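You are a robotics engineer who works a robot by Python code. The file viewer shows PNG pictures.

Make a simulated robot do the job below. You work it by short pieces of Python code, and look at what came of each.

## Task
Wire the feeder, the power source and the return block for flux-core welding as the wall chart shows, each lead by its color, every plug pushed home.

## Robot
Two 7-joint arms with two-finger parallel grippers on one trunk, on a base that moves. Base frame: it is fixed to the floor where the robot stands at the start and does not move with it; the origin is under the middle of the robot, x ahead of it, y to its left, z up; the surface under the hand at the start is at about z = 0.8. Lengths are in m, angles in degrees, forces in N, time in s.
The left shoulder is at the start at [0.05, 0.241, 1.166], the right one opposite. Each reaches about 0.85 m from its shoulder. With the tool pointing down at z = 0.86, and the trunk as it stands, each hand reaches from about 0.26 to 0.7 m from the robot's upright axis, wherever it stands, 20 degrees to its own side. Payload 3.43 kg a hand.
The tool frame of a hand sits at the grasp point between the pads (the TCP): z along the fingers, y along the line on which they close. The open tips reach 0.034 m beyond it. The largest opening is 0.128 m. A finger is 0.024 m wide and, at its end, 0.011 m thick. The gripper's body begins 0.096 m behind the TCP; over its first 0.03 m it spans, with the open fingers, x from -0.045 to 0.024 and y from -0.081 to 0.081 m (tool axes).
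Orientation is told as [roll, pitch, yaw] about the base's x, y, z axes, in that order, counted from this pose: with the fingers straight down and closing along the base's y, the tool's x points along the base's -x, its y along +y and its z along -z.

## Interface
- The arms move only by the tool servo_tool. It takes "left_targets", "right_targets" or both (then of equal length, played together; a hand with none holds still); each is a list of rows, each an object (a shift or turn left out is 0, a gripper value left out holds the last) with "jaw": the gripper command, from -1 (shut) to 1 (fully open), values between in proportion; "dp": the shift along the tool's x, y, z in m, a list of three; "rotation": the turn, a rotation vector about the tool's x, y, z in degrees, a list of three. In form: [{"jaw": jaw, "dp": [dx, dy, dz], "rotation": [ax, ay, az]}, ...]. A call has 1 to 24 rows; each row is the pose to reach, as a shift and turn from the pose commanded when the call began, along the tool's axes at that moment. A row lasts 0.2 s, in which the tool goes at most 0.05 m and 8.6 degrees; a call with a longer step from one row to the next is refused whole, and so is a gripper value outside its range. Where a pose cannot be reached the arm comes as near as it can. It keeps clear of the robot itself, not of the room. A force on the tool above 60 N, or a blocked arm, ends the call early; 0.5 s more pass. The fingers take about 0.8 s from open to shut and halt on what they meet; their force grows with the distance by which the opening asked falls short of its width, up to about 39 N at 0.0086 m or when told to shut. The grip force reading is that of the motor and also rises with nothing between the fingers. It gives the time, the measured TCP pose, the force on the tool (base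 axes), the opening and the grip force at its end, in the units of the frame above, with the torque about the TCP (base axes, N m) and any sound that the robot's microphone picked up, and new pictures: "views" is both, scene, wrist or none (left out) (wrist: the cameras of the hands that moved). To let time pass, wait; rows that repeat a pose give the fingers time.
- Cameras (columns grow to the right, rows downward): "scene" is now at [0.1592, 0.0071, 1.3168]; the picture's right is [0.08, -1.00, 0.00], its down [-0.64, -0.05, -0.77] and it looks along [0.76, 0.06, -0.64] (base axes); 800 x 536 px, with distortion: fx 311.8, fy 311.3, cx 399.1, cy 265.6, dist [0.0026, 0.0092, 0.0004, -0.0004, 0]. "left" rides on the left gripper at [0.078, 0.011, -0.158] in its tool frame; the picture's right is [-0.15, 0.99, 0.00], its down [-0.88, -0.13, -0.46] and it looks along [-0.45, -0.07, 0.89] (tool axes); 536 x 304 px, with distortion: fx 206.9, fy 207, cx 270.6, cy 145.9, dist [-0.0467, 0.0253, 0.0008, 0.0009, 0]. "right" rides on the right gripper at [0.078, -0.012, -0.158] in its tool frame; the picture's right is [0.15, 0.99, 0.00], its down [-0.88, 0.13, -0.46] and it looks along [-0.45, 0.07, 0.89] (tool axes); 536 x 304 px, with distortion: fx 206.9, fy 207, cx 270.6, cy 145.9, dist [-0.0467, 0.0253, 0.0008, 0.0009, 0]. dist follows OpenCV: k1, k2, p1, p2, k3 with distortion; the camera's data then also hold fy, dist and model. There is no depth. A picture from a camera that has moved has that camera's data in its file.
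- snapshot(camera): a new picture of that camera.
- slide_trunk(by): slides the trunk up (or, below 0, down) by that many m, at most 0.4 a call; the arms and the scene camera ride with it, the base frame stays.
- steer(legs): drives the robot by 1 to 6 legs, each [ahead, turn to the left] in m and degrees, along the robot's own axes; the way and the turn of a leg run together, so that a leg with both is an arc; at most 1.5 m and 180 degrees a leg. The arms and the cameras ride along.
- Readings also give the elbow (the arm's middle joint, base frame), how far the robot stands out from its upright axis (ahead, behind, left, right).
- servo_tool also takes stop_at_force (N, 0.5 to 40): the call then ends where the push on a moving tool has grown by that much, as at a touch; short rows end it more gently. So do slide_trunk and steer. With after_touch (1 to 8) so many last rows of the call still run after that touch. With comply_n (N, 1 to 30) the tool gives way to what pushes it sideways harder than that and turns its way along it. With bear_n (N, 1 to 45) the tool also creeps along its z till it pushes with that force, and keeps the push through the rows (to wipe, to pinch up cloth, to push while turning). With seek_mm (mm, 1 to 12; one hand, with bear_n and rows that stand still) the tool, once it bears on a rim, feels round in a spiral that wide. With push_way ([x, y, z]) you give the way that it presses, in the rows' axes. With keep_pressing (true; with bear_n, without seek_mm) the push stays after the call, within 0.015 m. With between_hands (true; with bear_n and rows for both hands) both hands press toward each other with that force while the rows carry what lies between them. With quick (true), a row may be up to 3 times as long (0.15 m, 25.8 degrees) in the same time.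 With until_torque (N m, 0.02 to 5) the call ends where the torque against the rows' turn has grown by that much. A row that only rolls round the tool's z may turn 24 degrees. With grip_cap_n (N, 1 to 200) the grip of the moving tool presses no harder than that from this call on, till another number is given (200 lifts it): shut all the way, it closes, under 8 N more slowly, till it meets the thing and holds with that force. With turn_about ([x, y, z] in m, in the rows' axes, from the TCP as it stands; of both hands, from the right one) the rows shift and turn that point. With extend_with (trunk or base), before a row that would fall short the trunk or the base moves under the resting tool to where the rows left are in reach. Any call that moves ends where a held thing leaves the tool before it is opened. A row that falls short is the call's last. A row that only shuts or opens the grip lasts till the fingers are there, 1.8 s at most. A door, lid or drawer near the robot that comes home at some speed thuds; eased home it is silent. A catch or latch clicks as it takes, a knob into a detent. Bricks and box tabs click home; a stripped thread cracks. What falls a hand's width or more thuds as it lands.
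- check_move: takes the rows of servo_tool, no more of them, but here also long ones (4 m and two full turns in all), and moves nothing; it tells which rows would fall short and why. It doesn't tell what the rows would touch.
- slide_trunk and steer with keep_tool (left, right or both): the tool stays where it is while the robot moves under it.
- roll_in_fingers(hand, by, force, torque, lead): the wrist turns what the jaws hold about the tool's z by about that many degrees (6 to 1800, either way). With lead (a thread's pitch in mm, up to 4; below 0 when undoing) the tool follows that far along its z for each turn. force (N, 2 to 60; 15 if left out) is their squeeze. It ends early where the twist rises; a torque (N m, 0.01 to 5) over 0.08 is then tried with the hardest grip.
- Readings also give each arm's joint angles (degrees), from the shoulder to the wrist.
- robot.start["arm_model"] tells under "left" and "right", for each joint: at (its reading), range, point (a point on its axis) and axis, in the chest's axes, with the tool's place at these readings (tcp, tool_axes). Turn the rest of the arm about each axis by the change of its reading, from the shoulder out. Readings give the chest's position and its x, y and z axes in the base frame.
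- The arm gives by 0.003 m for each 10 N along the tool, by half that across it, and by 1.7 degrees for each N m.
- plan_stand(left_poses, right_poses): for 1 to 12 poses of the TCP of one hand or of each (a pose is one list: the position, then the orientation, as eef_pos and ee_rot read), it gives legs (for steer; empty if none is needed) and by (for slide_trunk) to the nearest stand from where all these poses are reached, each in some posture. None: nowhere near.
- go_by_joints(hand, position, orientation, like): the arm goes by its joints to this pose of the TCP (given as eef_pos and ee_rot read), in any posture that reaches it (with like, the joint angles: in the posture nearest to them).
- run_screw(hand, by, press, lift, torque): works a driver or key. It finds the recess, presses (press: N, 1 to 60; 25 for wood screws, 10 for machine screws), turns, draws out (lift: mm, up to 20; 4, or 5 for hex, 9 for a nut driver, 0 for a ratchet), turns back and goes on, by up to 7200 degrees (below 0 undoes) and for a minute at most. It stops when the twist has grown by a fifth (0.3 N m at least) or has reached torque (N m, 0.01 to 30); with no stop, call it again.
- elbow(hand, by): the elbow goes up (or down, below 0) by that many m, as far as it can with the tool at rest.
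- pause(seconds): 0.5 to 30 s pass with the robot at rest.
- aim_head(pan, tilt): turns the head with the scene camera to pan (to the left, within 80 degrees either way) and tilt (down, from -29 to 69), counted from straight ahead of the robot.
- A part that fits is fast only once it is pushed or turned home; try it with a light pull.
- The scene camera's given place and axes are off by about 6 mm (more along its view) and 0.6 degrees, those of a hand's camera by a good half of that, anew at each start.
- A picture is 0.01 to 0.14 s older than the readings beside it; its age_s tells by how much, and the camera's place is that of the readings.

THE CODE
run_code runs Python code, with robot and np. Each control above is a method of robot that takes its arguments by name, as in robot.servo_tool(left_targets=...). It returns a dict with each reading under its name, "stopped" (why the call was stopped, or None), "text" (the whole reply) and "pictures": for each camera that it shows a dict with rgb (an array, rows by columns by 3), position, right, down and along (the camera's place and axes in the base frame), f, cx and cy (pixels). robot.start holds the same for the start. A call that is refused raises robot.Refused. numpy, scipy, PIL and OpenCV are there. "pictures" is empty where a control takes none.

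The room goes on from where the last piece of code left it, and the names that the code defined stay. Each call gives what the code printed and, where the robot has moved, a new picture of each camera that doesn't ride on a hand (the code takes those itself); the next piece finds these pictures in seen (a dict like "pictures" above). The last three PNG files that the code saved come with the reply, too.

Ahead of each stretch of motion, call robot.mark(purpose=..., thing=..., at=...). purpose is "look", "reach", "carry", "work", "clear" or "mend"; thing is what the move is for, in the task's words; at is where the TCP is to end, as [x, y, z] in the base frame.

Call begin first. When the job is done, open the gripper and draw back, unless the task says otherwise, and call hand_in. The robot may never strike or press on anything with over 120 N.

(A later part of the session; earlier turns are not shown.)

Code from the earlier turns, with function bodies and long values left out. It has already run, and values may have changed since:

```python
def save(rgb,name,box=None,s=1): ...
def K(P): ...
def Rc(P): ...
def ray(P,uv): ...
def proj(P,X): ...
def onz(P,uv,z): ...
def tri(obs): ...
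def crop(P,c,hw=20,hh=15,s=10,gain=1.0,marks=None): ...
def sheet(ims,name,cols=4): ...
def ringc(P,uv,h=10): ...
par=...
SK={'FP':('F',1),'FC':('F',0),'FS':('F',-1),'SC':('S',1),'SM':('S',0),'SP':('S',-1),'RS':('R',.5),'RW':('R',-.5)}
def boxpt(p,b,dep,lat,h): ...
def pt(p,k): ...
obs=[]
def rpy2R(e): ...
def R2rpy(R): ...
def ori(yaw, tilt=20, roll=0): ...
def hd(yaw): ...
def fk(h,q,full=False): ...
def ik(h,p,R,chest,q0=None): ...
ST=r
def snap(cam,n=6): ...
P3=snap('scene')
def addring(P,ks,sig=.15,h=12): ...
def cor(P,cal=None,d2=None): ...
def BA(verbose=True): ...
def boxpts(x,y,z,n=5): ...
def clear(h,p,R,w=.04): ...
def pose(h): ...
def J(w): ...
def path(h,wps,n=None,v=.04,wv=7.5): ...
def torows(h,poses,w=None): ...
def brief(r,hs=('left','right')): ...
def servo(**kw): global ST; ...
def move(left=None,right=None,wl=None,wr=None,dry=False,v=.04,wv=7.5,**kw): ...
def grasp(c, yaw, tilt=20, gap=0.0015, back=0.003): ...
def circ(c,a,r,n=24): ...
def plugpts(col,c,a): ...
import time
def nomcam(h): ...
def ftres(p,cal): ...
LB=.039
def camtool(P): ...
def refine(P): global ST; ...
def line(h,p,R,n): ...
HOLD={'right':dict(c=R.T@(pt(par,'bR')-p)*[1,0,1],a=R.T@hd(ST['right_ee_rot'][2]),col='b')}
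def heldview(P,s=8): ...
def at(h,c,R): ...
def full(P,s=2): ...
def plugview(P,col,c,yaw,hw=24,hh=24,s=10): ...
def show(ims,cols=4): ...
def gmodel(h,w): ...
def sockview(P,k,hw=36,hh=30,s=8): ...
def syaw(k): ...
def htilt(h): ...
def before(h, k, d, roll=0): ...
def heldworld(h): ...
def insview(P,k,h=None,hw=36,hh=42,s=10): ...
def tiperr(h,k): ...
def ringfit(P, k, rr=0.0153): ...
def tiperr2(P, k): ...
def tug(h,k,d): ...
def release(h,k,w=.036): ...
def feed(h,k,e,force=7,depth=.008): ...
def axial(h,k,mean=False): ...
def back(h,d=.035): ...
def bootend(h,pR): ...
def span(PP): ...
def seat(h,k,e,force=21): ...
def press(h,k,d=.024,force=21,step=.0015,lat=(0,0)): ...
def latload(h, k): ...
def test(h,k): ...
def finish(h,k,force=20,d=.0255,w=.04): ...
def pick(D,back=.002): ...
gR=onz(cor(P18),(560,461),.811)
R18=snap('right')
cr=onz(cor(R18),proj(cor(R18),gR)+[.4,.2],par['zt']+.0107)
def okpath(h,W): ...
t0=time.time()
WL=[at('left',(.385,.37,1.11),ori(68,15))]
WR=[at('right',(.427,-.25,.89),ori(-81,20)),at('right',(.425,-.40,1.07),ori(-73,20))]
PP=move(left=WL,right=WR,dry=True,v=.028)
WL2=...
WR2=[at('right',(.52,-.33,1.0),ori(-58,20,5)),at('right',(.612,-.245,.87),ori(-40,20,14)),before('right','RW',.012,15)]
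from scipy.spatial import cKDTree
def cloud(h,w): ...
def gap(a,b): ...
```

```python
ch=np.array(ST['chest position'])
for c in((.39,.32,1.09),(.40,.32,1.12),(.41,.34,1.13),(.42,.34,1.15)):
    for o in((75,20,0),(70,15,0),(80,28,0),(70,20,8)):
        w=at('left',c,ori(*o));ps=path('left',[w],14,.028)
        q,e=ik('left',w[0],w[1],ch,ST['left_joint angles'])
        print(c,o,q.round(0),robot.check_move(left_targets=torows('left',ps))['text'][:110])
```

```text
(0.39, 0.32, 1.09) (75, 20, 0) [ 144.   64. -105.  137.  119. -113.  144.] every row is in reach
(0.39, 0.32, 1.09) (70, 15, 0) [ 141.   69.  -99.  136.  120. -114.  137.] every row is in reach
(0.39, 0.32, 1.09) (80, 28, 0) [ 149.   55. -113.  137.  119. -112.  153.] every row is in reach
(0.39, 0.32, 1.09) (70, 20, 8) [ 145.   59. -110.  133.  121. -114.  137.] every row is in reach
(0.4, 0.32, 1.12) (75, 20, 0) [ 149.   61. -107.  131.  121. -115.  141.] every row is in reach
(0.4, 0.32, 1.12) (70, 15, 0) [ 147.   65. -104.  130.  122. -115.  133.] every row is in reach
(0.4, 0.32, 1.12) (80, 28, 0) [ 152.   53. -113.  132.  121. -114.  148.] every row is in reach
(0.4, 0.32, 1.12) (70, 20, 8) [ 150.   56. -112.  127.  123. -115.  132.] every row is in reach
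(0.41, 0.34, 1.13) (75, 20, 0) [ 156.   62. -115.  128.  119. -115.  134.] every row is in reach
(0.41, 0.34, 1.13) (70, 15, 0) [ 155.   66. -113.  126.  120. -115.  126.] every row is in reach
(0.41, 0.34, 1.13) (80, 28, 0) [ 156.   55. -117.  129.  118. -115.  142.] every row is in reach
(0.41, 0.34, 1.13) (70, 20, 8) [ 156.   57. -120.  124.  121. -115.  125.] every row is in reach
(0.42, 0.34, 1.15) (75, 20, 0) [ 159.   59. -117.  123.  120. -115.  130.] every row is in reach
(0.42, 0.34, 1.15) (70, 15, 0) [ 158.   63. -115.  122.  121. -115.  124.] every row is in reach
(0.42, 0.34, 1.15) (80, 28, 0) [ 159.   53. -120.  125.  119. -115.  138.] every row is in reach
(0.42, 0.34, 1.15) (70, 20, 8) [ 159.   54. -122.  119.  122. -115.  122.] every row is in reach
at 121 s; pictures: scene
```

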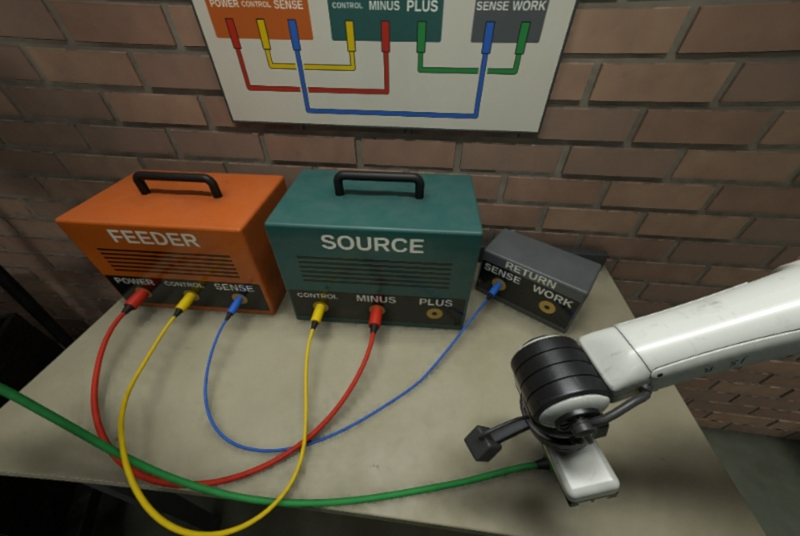

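```python
WL=[at('left',(.40,.32,1.12),ori(75,20))]
WR=[at('right',(.43,-.27,.89),ori(-81,20)),at('right',(.44,-.44,1.08),ori(-74,20))]
PP=move(left=WL,right=WR,dry=True,v=.028);span(PP)
txt=robot.check_move(**{h+'_targets':torows(h,PP[h]) for h in PP})['text']
if txt.startswith('every'):
    robot.mark(purpose="carry",thing="green lead, out from under the yellow loop toward PLUS and WORK",at=WL2[-1][0].tolist())
    r=move(left=WL,right=WR,v=.028)
    L17=snap('left');refine(L17);R19=snap('right');refine(R19);show([full(L17),heldview(L17,7),full(R19),heldview(R19,7)])
```

```text
left rows 14 min clearance (np.float64(0.2187), 'bodyF') at row 0
right rows 14 min clearance (np.float64(0.1773), 'bodyS') at row 0
every row is in reach
span 0.696 [0.692, 0.685, 0.679, 0.675, 0.672, 0.671, 0.67, 0.671, 0.673, 0.675, 0.679, 0.684, 0.69, 0.693]
left rows 14 min clearance (np.float64(0.2187), 'bodyF') at row 0
right rows 14 min clearance (np.float64(0.1773), 'bodyS') at row 0
t 124.6 stopped: None
  left [0.3992, 0.3097, 1.1464] [0.0, -20.0, 75.2] F [0.1, -0.8, -0.5] M [0.02, 0.0, 0.01] w 0.0205 39.2 q [158.2, 58.6, -117.4, 130.8, 122.4, -110.2, 137.8]
  right [0.4346, -0.432, 1.1041] [0.3, -19.7, -74.4] F [-0.2, -0.5, -1.1] M [-0.02, 0.01, 0.01] w 0.0205 39.2 q [167.7, 79.8, -137.8, 125.9, -82.8, 115.4, -67.8]
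  > left joints allow a turn about the tool's z of: [310.0, -30.0]
  > right joints allow a turn about the tool's z of: [240.0, -100.0]
at 125 s; pictures: scene, v38.png
```

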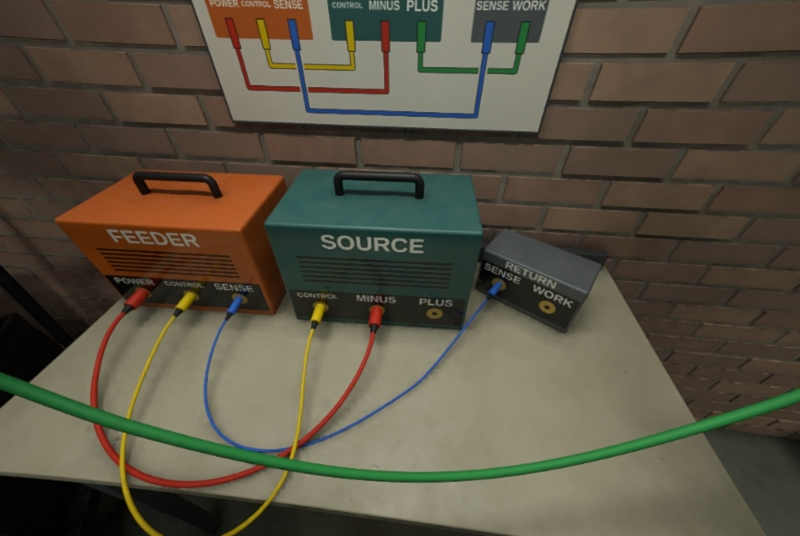

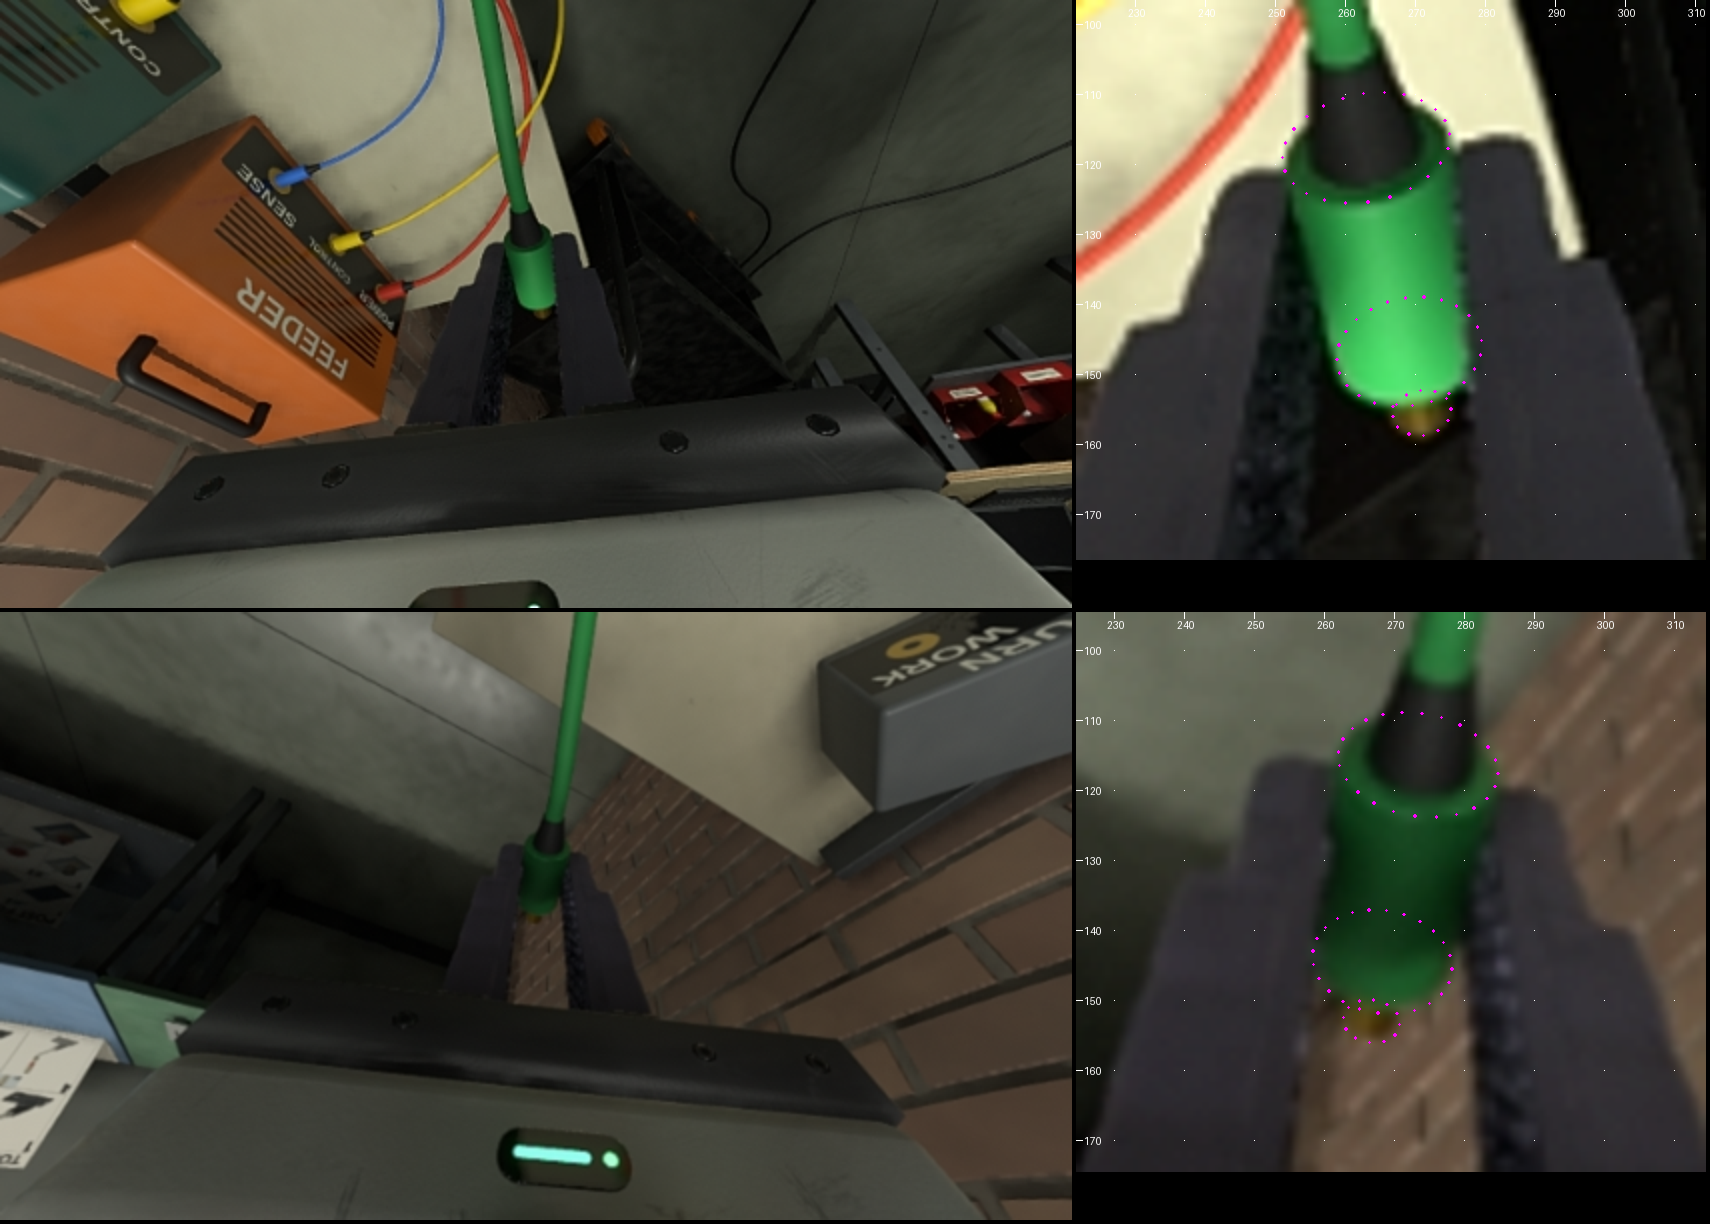

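```python
WL2=[at('left',(.47,.17,1.06),ori(48,18,-3)),at('left',(.545,-.015,.94),ori(8,20,-15)),at('left',(.587,-.062,.866),ori(-3,20,-18)),before('left','SP',.012,-18)]
WR2=[at('right',(.52,-.35,1.02),ori(-60,20,4)),at('right',(.612,-.245,.87),ori(-40,20,14)),before('right','RW',.012,15)]
PP=move(left=WL2,right=WR2,dry=True,v=.035);span(PP)
print('hand gap',min(gap(a,b) for a,b in zip(PP['left'],PP['right'])))
txt=robot.check_move(left_targets=torows('left',PP['left']+[before('left','SP',-.03,-18)]),right_targets=torows('right',PP['right']+[before('right','RW',-.03,15)]))['text'];print(txt)
if txt.startswith('every'):
    robot.mark(purpose="carry",thing="green lead to the source's PLUS and the return block's WORK sockets",at=WL2[-1][0].tolist())
    r=move(left=WL2,right=WR2,v=.035)
    L18=snap('left');refine(L18);R20=snap('right');refine(R20)
    print(tiperr('left','SP'),tiperr('right','RW'))
    show([insview(L18,'SP'),insview(R20,'RW')]);show([full(L18),full(R20)])
```

```text
left rows 17 min clearance (np.float64(0.034), 'fingS') at row 16
right rows 17 min clearance (np.float64(0.0338), 'fingR') at row 16
every row is in reach
span 0.693 [0.671, 0.627, 0.583, 0.541, 0.5, 0.46, 0.42, 0.38, 0.341, 0.304, 0.269, 0.236, 0.208, 0.186, 0.172, 0.174, 0.178]
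hand gap 0.07756317134415051
every row is in reach
left rows 17 min clearance (np.float64(0.034), 'fingS') at row 16
right rows 17 min clearance (np.float64(0.0338), 'fingR') at row 16
t 129.0 stopped: None
  left [0.6032, -0.0553, 0.8732] [-18.9, -18.8, 1.9] F [-0.7, -0.4, -0.7] M [-0.01, 0.0, -0.03] w 0.0206 39.0 q [103.3, 9.4, -121.1, 97.4, 77.0, -41.1, 95.6]
  right [0.6323, -0.2558, 0.8724] [15.9, -19.6, -43.4] F [0.1, -0.1, -0.5] M [0.01, 0.0, 0.06] w 0.0205 38.8 q [105.4, 51.1, -125.0, 112.3, -116.2, 55.7, -67.8]
  > left joints allow a turn about the tool's z of: [270.0, -80.0]
  > right joints allow a turn about the tool's z of: [250.0, -110.0]
(array([-14.8,   1.4,  -0.9]), array([-0.3, -0.2])) (array([-12.2,   3.2,  -1.1]), array([0.6, 0.1]))
at 129 s; pictures: scene, v39.png, v40.png
```

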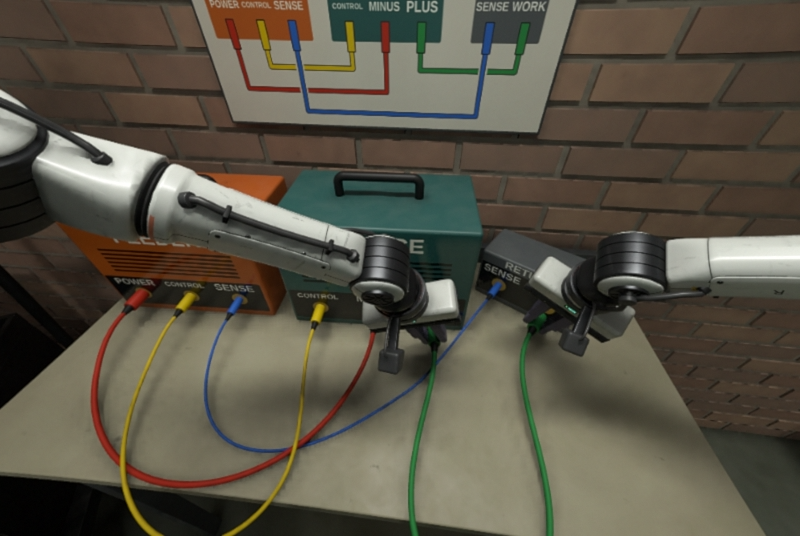

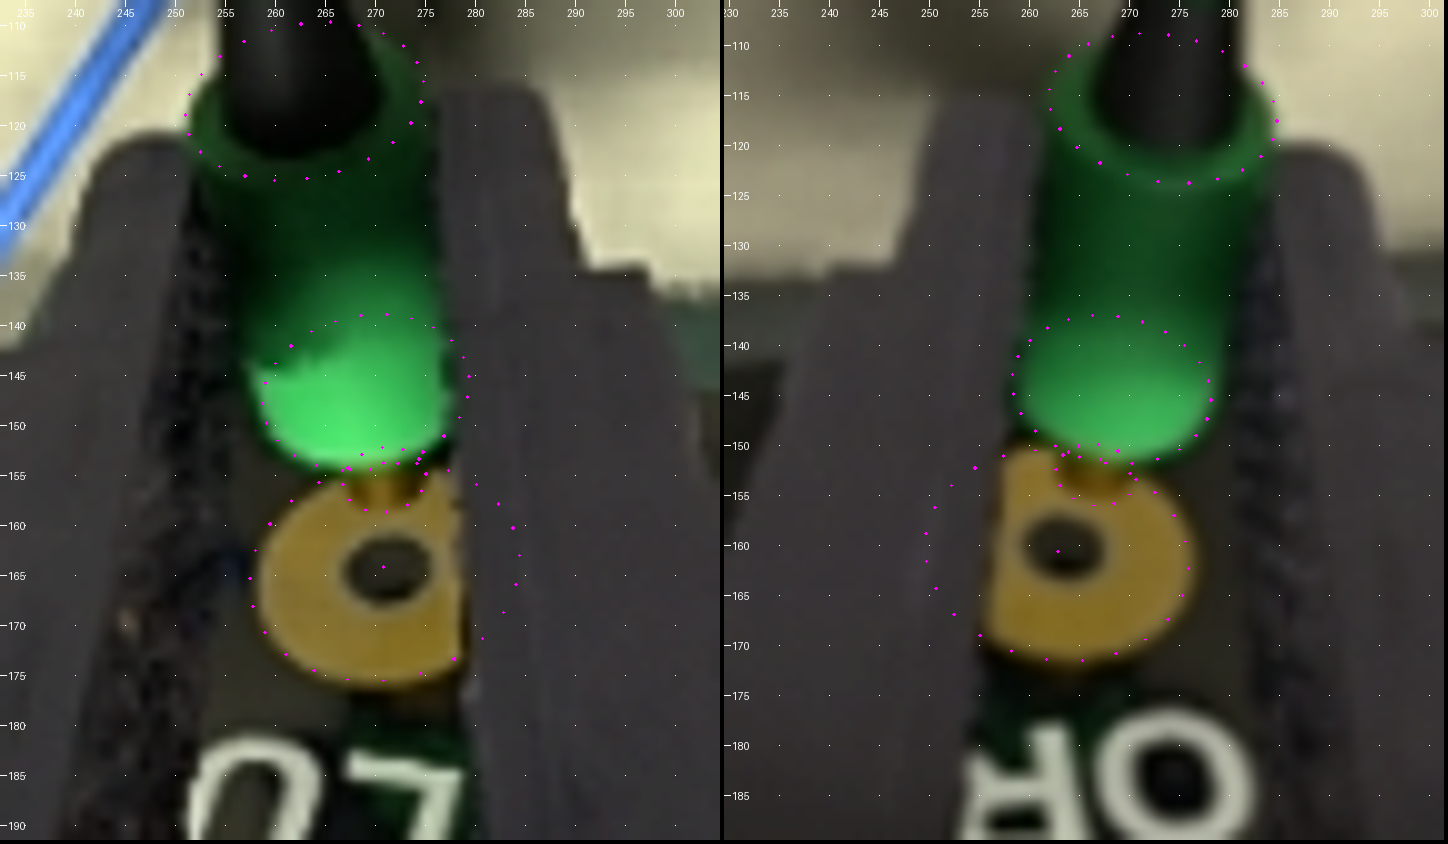

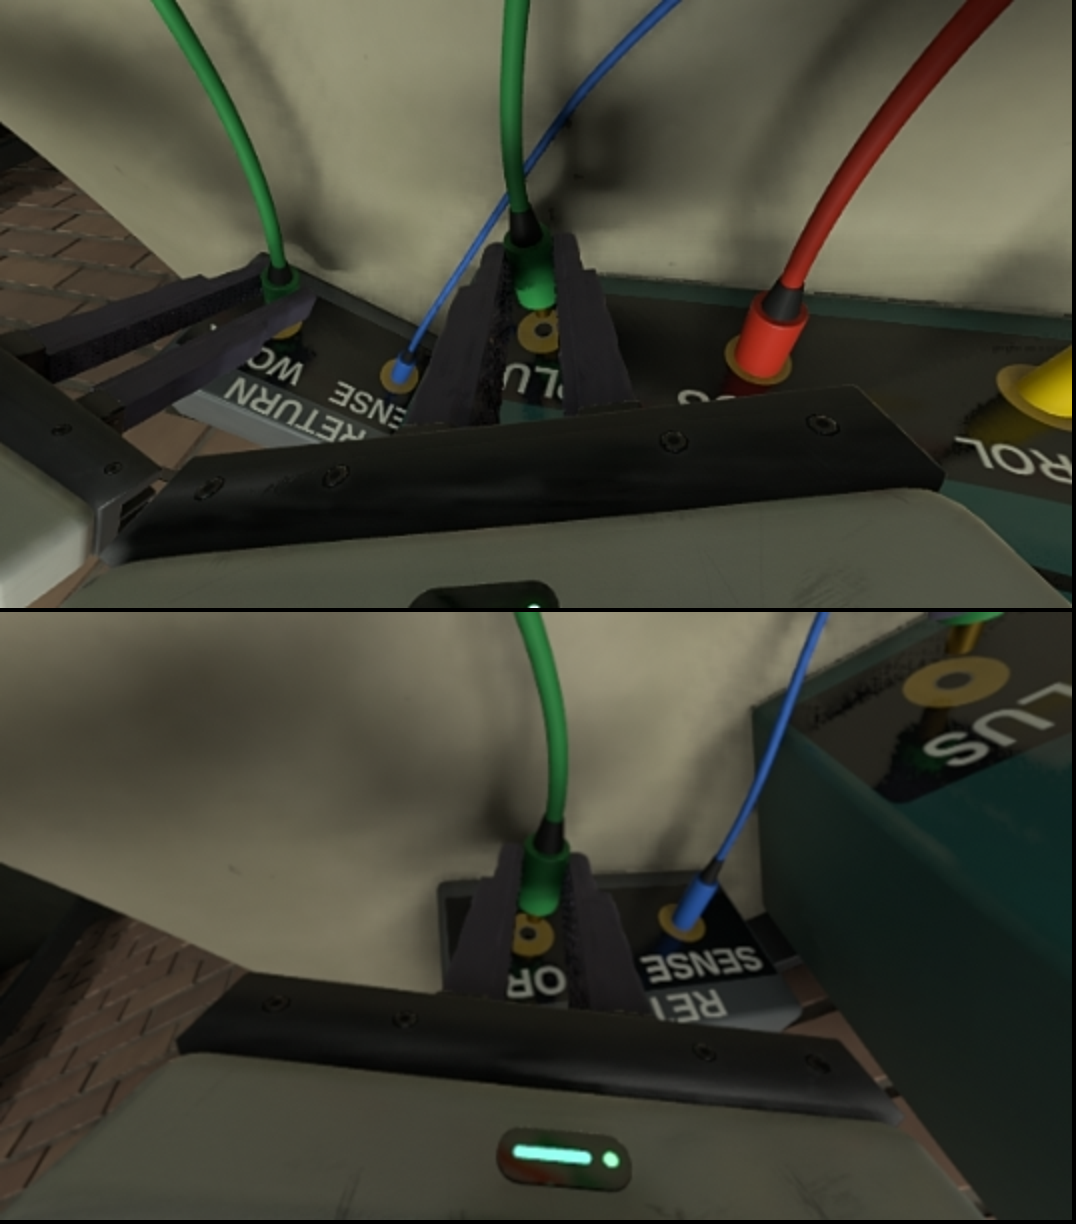

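```python
obs.append((L18,'SP',np.array([271.2,164.5]),.25));obs.append((R20,'RW',np.array([263.4,160.3]),.25));BA(False)
e=tiperr2(L18,'SP');eR=tiperr2(R20,'RW');print(e*1000,eR*1000);e[2]-=.0009
def test(h,k):
    f=latload(h,k)[0];kk=1.7
    P=tug(h,k,(max(-f,0)+3.8)/kk*.001);f=axial(h,k,True);print('pull',round(f,1));return f>2
P=feed('left','SP',e,force=12,depth=.008);print(latload('left','SP'))
if tiperr('left','SP')[0][0]>2.8 and not ST['stopped']: P=finish('left','SP',force=21,d=.027)
show([insview(P,'SP',s=8)])
```

```text
[-14.38834142   1.43053851  -1.50487025] [-11.98456017   2.5830625   -0.89847592]
t 131.2 stopped: stopped in row 7 (left hand): the force on the tool changed by as much as was asked; the commanded pose now lies on the row's line, as far along as the tool got
  left [0.6201, -0.0572, 0.8741] [-18.7, -18.5, 1.7] F [-0.7, 1.3, 0.5] M [0.01, -0.06, -0.01] w 0.0206 38.6 q [102.4, 9.1, -119.9, 93.5, 80.8, -41.7, 90.2]
  > left joints allow a turn about the tool's z of: [260.0, -140.0]
  > stopped in row 7 (left hand): the force on the tool changed by as much as was asked; the commanded pose now lies on the row's line, as far along as the tool got
(array([1.5, 0.1, 0.7]), array([-0.4, -0.5]))
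[-0.5792327   0.58815063  1.09742994]
at 131 s; pictures: scene, v41.png
```

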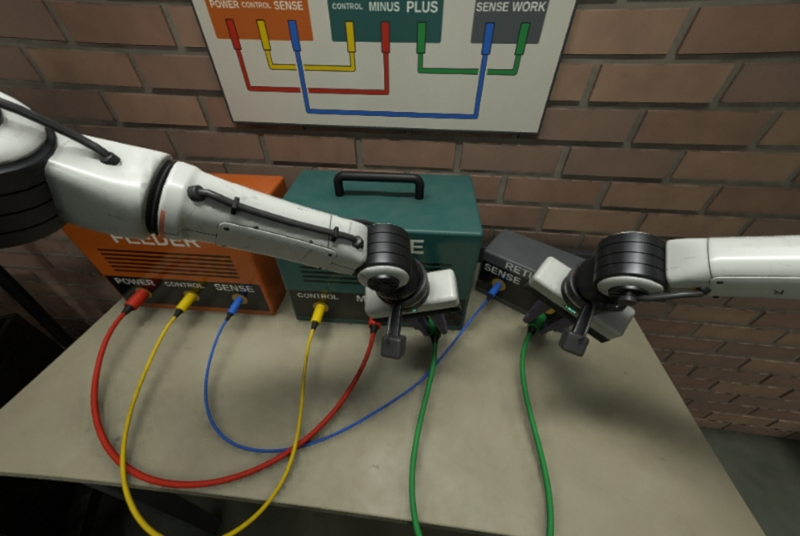

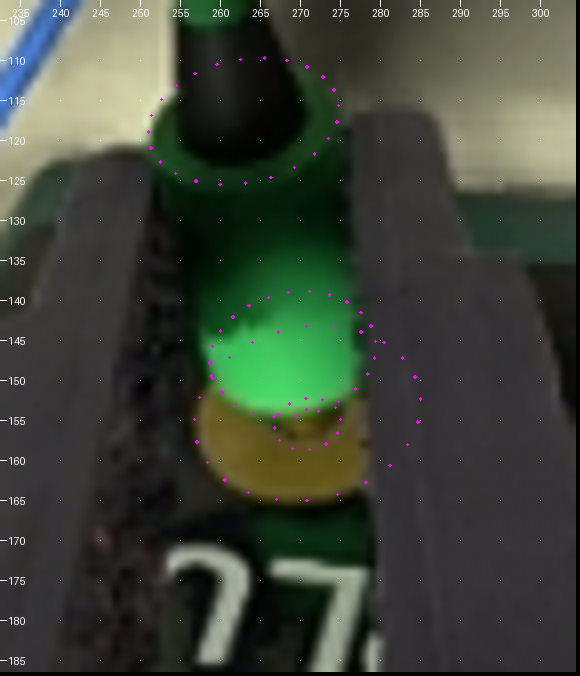

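```python
P=press('left','SP',.030,force=24,lat=(.0005,.001))
ok='snap' in ST['text'] and test('left','SP')
if ok: release('left','SP',.04)
P=snap('left');refine(P);print(ok);show([insview(P,'SP',s=8)])
```

```text
t 135.5 stopped: stopped in row 19 (left hand): the force on the tool changed by as much as was asked; the commanded pose now lies on the row's line, as far along as the tool got
  left [0.6326, -0.0583, 0.8751] [-18.7, -18.1, 1.8] F [-4.8, 3.6, 1.8] M [0.05, -0.04, 0.07] w 0.0206 38.9 q [100.9, 8.8, -118.5, 89.8, 83.6, -42.7, 85.5]
  > left joints allow a turn about the tool's z of: [260.0, -90.0]
  > heard: snap
  > stopped in row 19 (left hand): the force on the tool changed by as much as was asked; the commanded pose now lies on the row's line, as far along as the tool got
(array([13.5,  0.4,  1. ]), array([-0.3, -0.9]))
t 136.6 stopped: None
  left [0.632, -0.0579, 0.8744] [-18.7, -19.0, 2.1] F [4.4, 1.2, -3.3] M [0.09, 0.0, 0.08] w 0.0206 39.1 q [101.2, 8.8, -118.9, 91.0, 81.1, -42.3, 88.3]
  > left_mean force: [5.19, 1.41, -4.23]
  > right_mean force: [-0.23, -0.15, -0.69]
  > left joints allow a turn about the tool's z of: [260.0, -90.0]
(array([13.4,  0.5,  1.5]), array([-0., -0.]))
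pull 5.1
t 138.2 stopped: None
  left [0.6321, -0.0582, 0.8746] [-18.7, -19.0, 2.0] F [-0.2, -0.2, -0.3] M [0.01, 0.0, 0.0] w 0.0395 0.0 q [101.1, 8.8, -118.8, 90.7, 81.3, -42.4, 88.0]
  > left_mean force: [0.01, 0.54, -0.22]
  > right_mean force: [0.03, -0.25, -0.55]
  > left joints allow a turn about the tool's z of: [260.0, -90.0]
True
at 138 s; pictures: scene, v42.png
```

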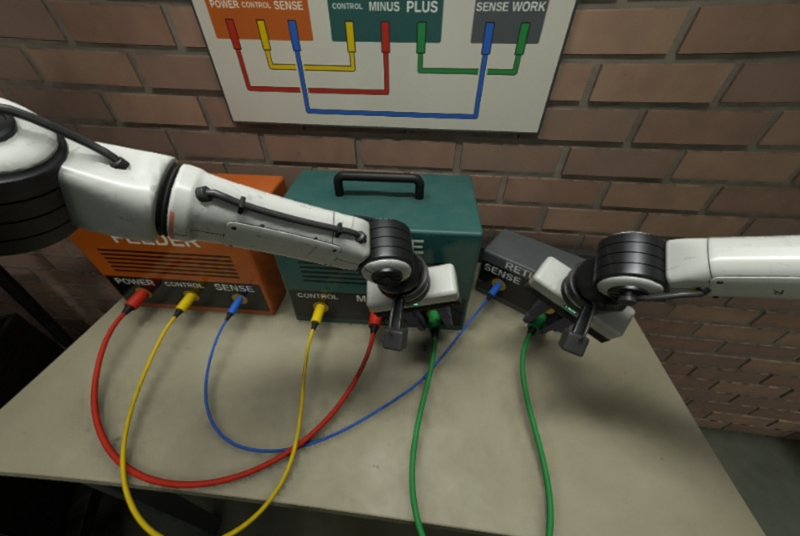

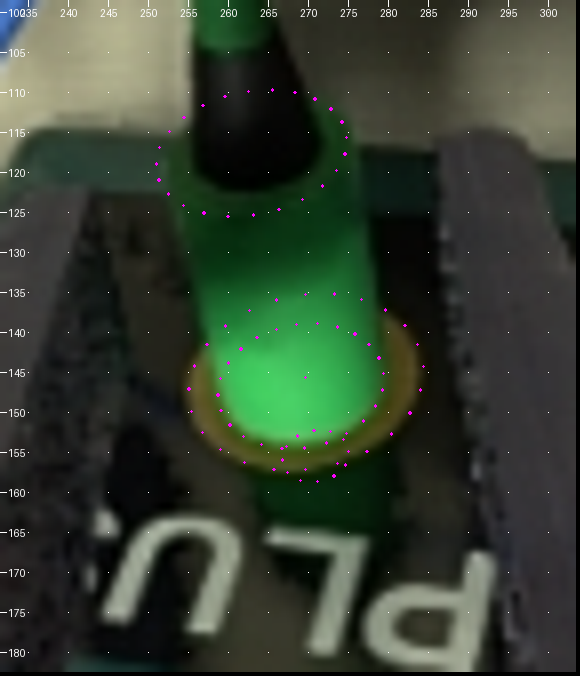

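```python
R21=snap('right');refine(R21)
a=R20['rgb'][152:174,257:278].astype(np.float32).mean(2);b=R21['rgb'][152:174,257:278].astype(np.float32).mean(2);print('picture change',np.abs(a-b).mean())
assert np.abs(a-b).mean()<4
e=eR.copy();e[1]+=.0005;e[2]-=.0005
P=feed('right','RW',e,force=12,depth=.008);print(latload('right','RW'))
if tiperr('right','RW')[0][0]>2.8 and not ST['stopped']: P=finish('right','RW',force=21,d=.027)
show([insview(P,'RW',s=8),full(P)])
```

```text
picture change 1.3419913
t 140.0 stopped: None
  right [0.6431, -0.2689, 0.8742] [15.9, -19.4, -43.2] F [-5.2, 3.8, 2.0] M [0.03, 0.05, 0.07] w 0.0205 38.3 q [105.5, 52.0, -124.9, 109.5, -113.9, 54.3, -72.2]
  > right joints allow a turn about the tool's z of: [250.0, -100.0]
(array([4.6, 0. , 0.9]), array([ 0.8, -0.1]))
[-6.43184814  0.02791389  2.08613413]
t 143.6 stopped: stopped in row 15 (right hand): the force on the tool changed by as much as was asked; the commanded pose now lies on the row's line, as far along as the tool got
  right [0.6513, -0.275, 0.8749] [15.5, -19.0, -43.1] F [-6.3, 1.7, 2.2] M [-0.04, 0.04, 0.0] w 0.0205 39.2 q [105.1, 51.9, -124.3, 107.1, -111.7, 53.9, -75.4]
  > right joints allow a turn about the tool's z of: [260.0, -100.0]
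  > heard: snap
  > stopped in row 15 (right hand): the force on the tool changed by as much as was asked; the commanded pose now lies on the row's line, as far along as the tool got
(array([14.4,  0. ,  0.9]), array([ 0.8, -0.6]))
t 144.7 stopped: None
  right [0.6524, -0.2739, 0.8737] [15.9, -19.8, -43.8] F [2.5, -4.1, -0.2] M [-0.08, -0.1, -0.01] w 0.0205 38.7 q [104.9, 51.9, -124.2, 108.0, -113.8, 54.4, -72.9]
  > left_mean force: [-0.36, 0.2, 0.33]
  > right_mean force: [2.81, -3.17, 0.13]
  > right joints allow a turn about the tool's z of: [250.0, -100.0]
(array([14.6,  0.3,  0.7]), array([0.1, 0.2]))
pull 4.2
t 146.6 stopped: None
  right [0.6501, -0.2748, 0.8734] [15.8, -19.8, -43.3] F [0.8, -0.7, -0.7] M [-0.01, -0.02, 0.0] w 0.0396 0.0 q [104.8, 52.2, -124.3, 108.0, -113.8, 54.1, -73.6]
  > left_mean force: [0.08, -0.1, 0.08]
  > right_mean force: [-0.02, 0.28, -0.42]
  > right joints allow a turn about the tool's z of: [260.0, -100.0]
OK
at 147 s; pictures: scene, v43.png
```

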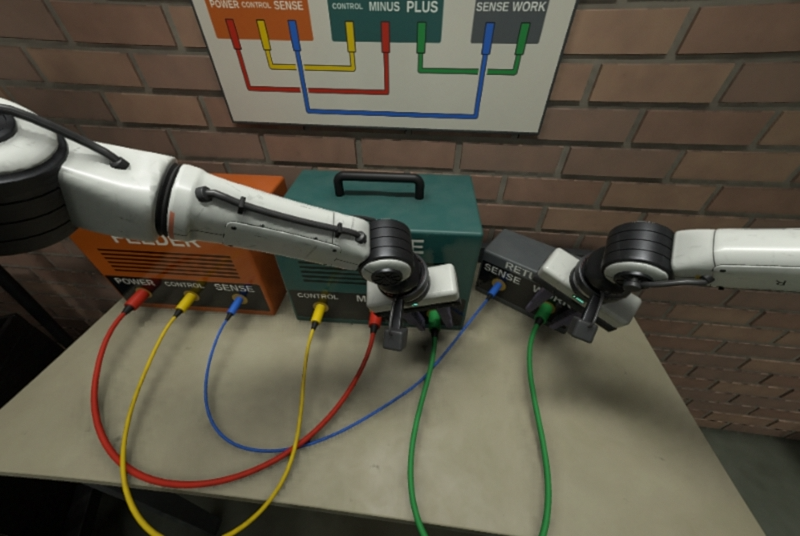

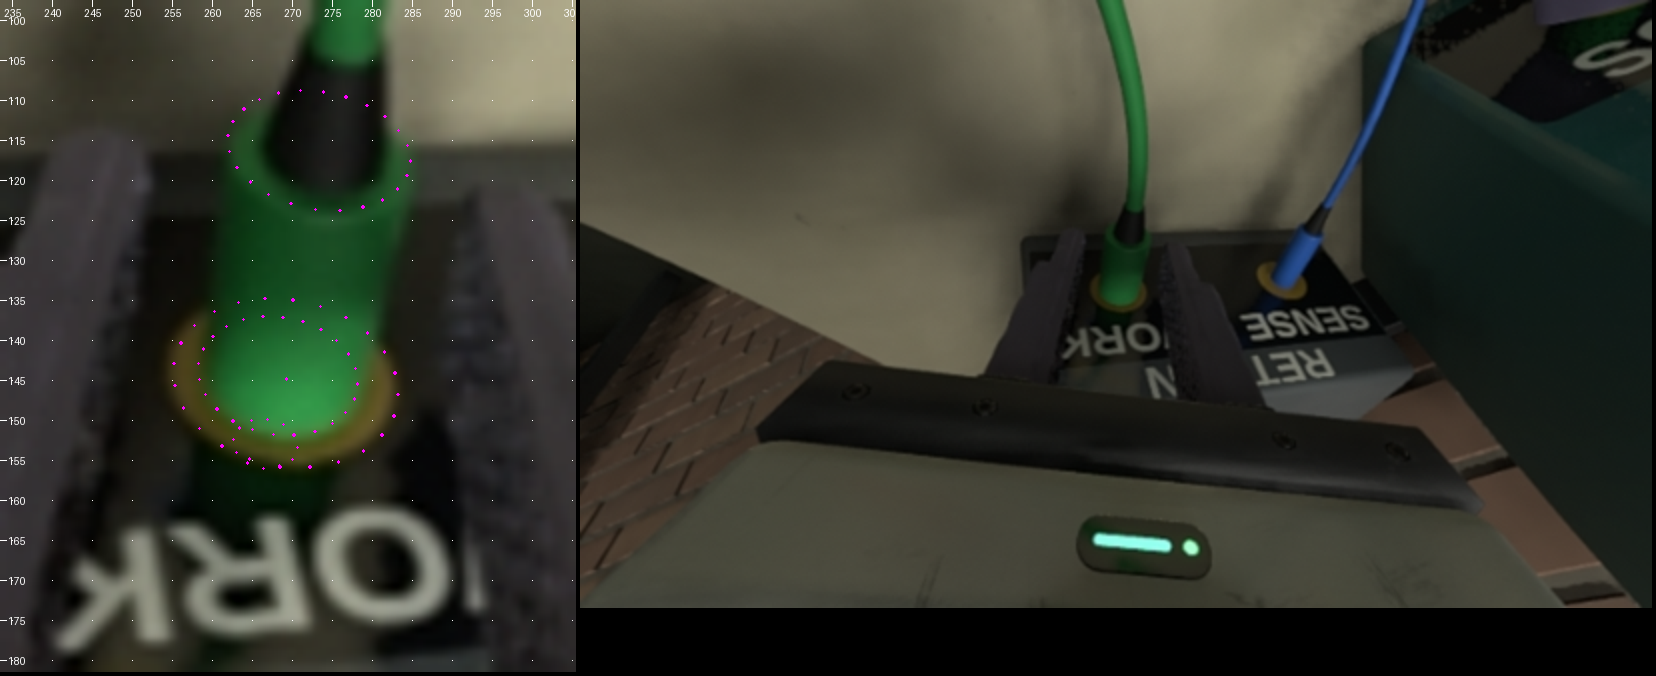

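```python
WL=[back('left',.04),(np.array([.49,.27,1.08]),ori(0,5))];WR=[back('right',.04),(np.array([.50,-.27,1.08]),ori(-5,5))]
PP=move(left=WL,right=WR,dry=True)
rows={h:torows(h,PP[h]) for h in PP}
for h in rows:
    for i,x in enumerate(rows[h]):
        if i>=6: x['jaw']=1
print([clear(h,*PP[h][6],.128) for h in PP],[PP[h][6][0] for h in PP])
robot.mark(purpose="clear",thing="the wired leads",at=WL[-1][0].tolist())
r=servo(left_targets=rows['left'],right_targets=rows['right'])
PF=snap('scene');LF=snap('left');RF=snap('right')
COL={'FP':'r','FC':'y','FS':'b','SC':'y','SM':'r','SP':'g','RS':'b','RW':'g'}
show([plugview(PF,COL[k],pt(par,k)-LB/2*hd(syaw(k)),syaw(k),22,20,10) for k in SK]);show([full(LF),full(RF)])
show([crop(P3,(330,260),290,95,3,1.3),crop(PF,(330,260),290,95,3,1.3)])
```

```text
left rows 12 min clearance (np.float64(0.0147), 'fingS') at row 0
right rows 12 min clearance (np.float64(0.0123), 'fingR') at row 0
every row is in reach
[(np.float64(0.1104), 'fingS'), (np.float64(0.0879), 'fingS')] [array([0.54219278, 0.1045647 , 1.04321159]), array([ 0.57158225, -0.2714555 ,  1.00285372])]
t 149.6 stopped: None
  left [0.4883, 0.2708, 1.0809] [0.0, -4.9, -0.1] F [-0.3, 0.1, 0.0] M [0.0, 0.03, -0.02] w 0.1283 0.0 q [136.3, 62.2, -113.4, 121.0, 112.7, -92.5, 55.3]
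  right [0.4994, -0.269, 1.08] [0.2, -4.9, -4.8] F [0.6, -0.1, 0.3] M [0.0, -0.01, 0.01] w 0.1281 0.0 q [133.2, 60.9, -111.0, 119.0, -68.3, 93.0, -119.8]
  > left joints allow a turn about the tool's z of: [230.0, -120.0]
  > right joints allow a turn about the tool's z of: [300.0, -50.0]
at 150 s; pictures: scene, v44.png, v45.png, v46.png
```

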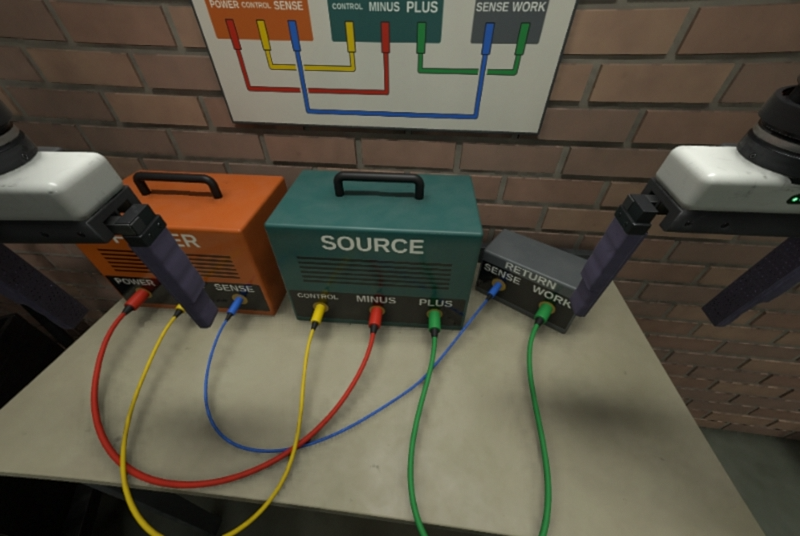

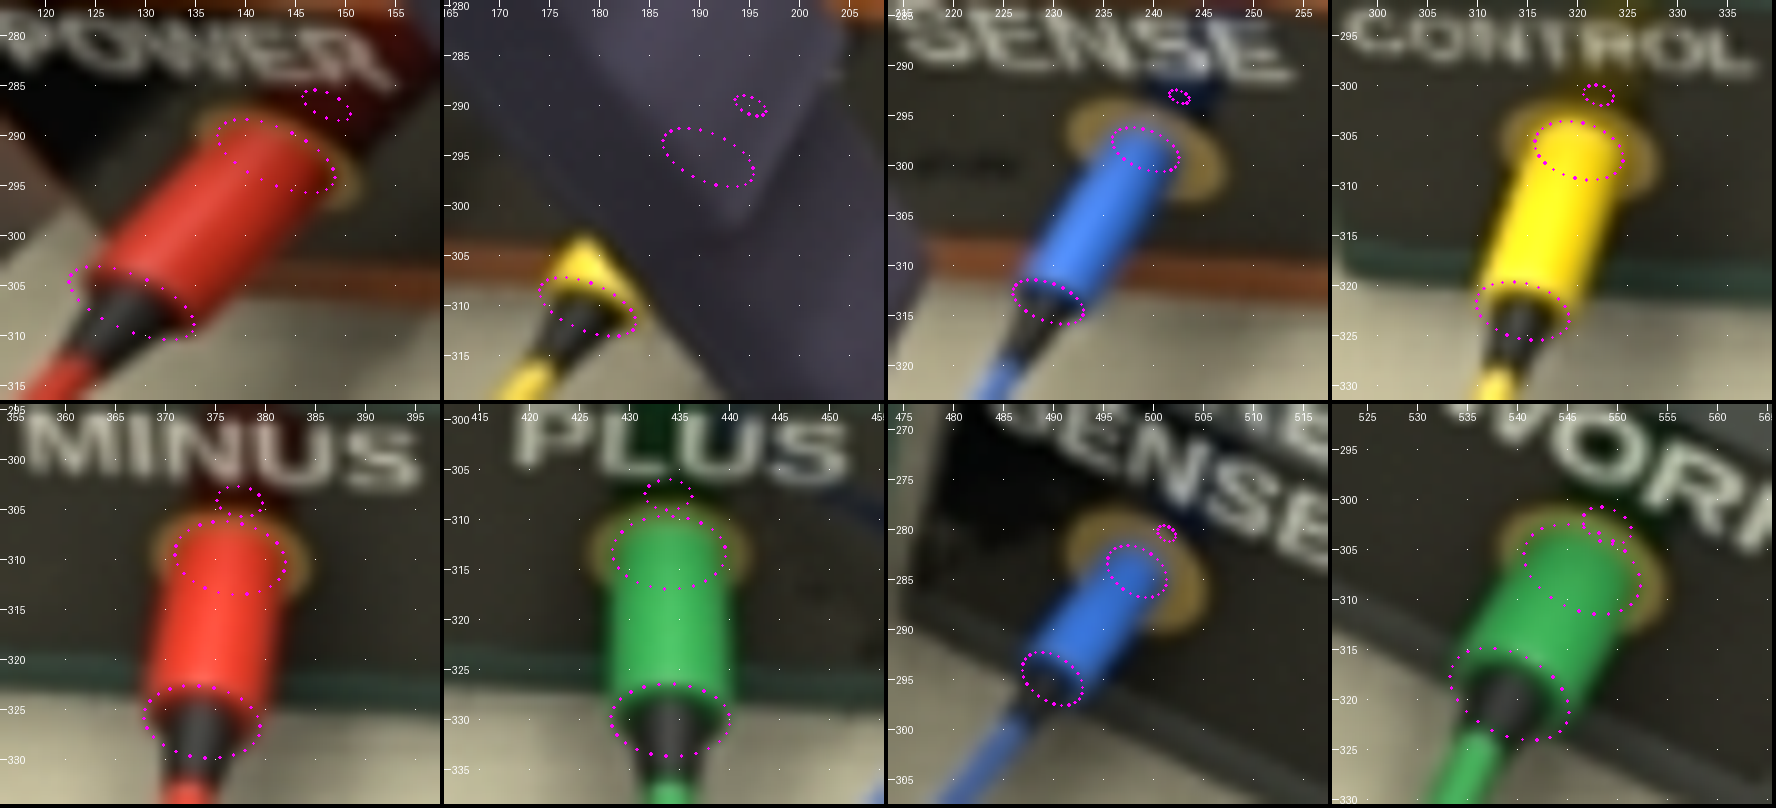

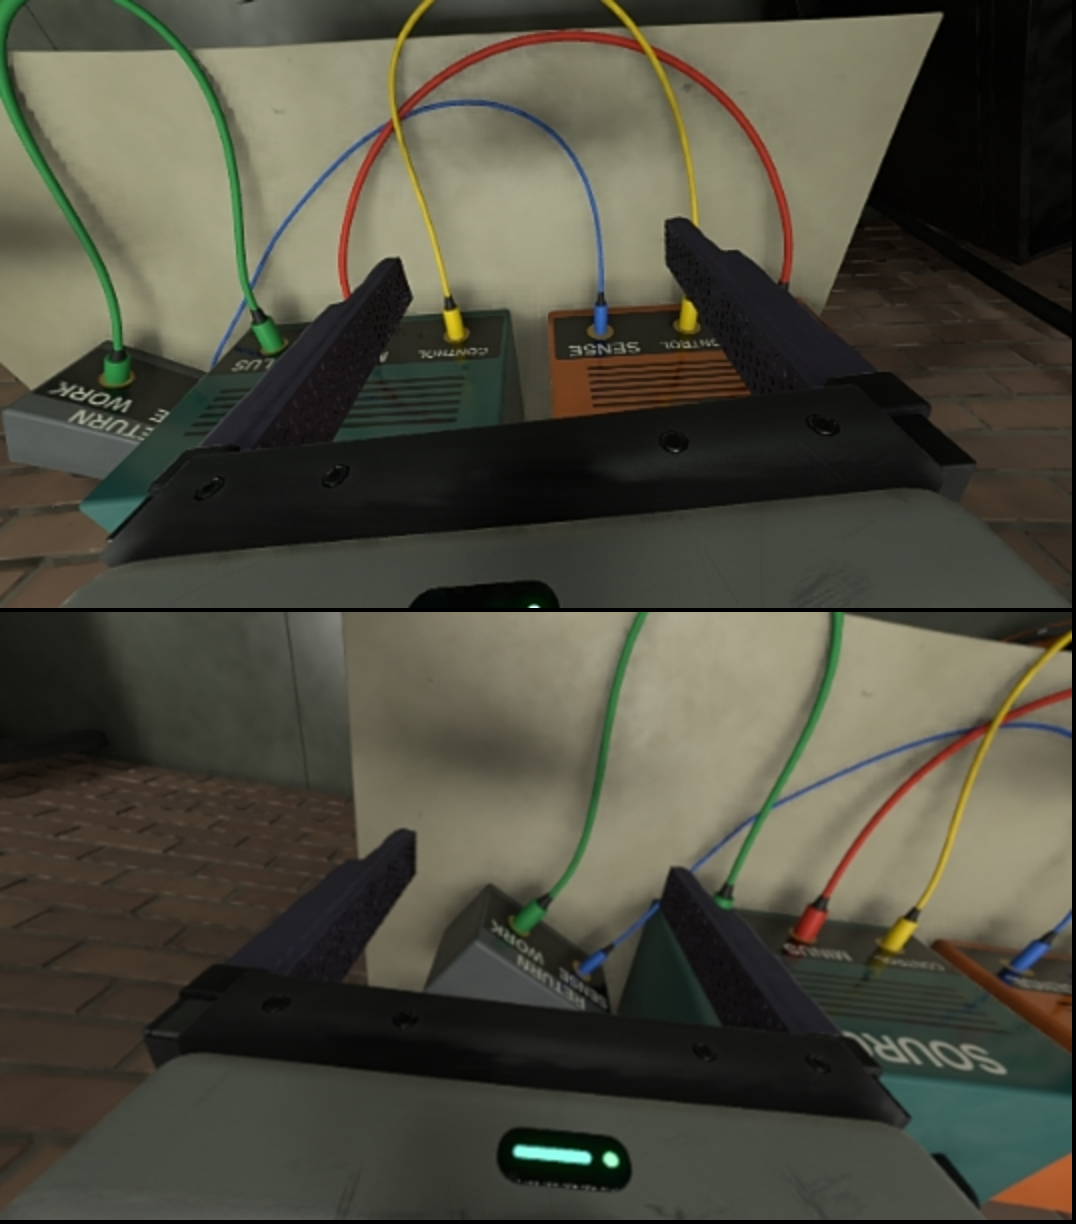

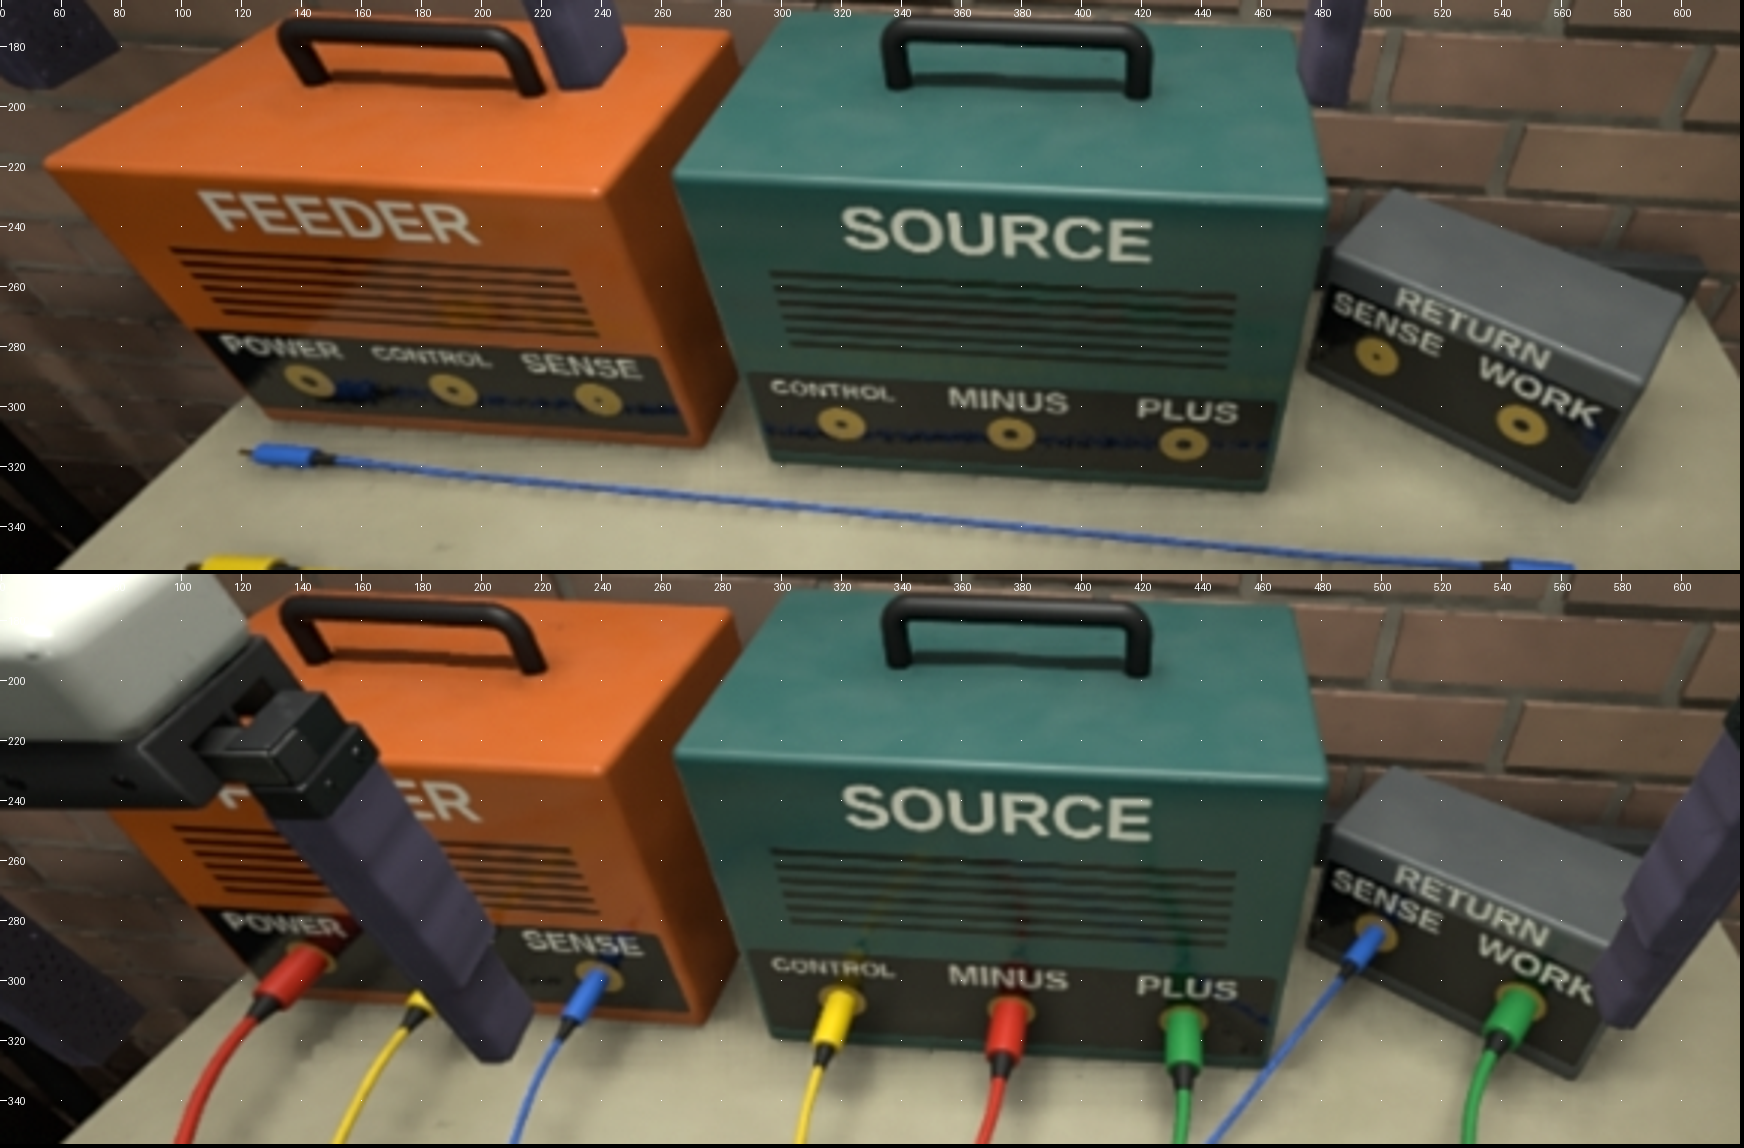

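Request:
hand_in()

```text
Handed in.
```

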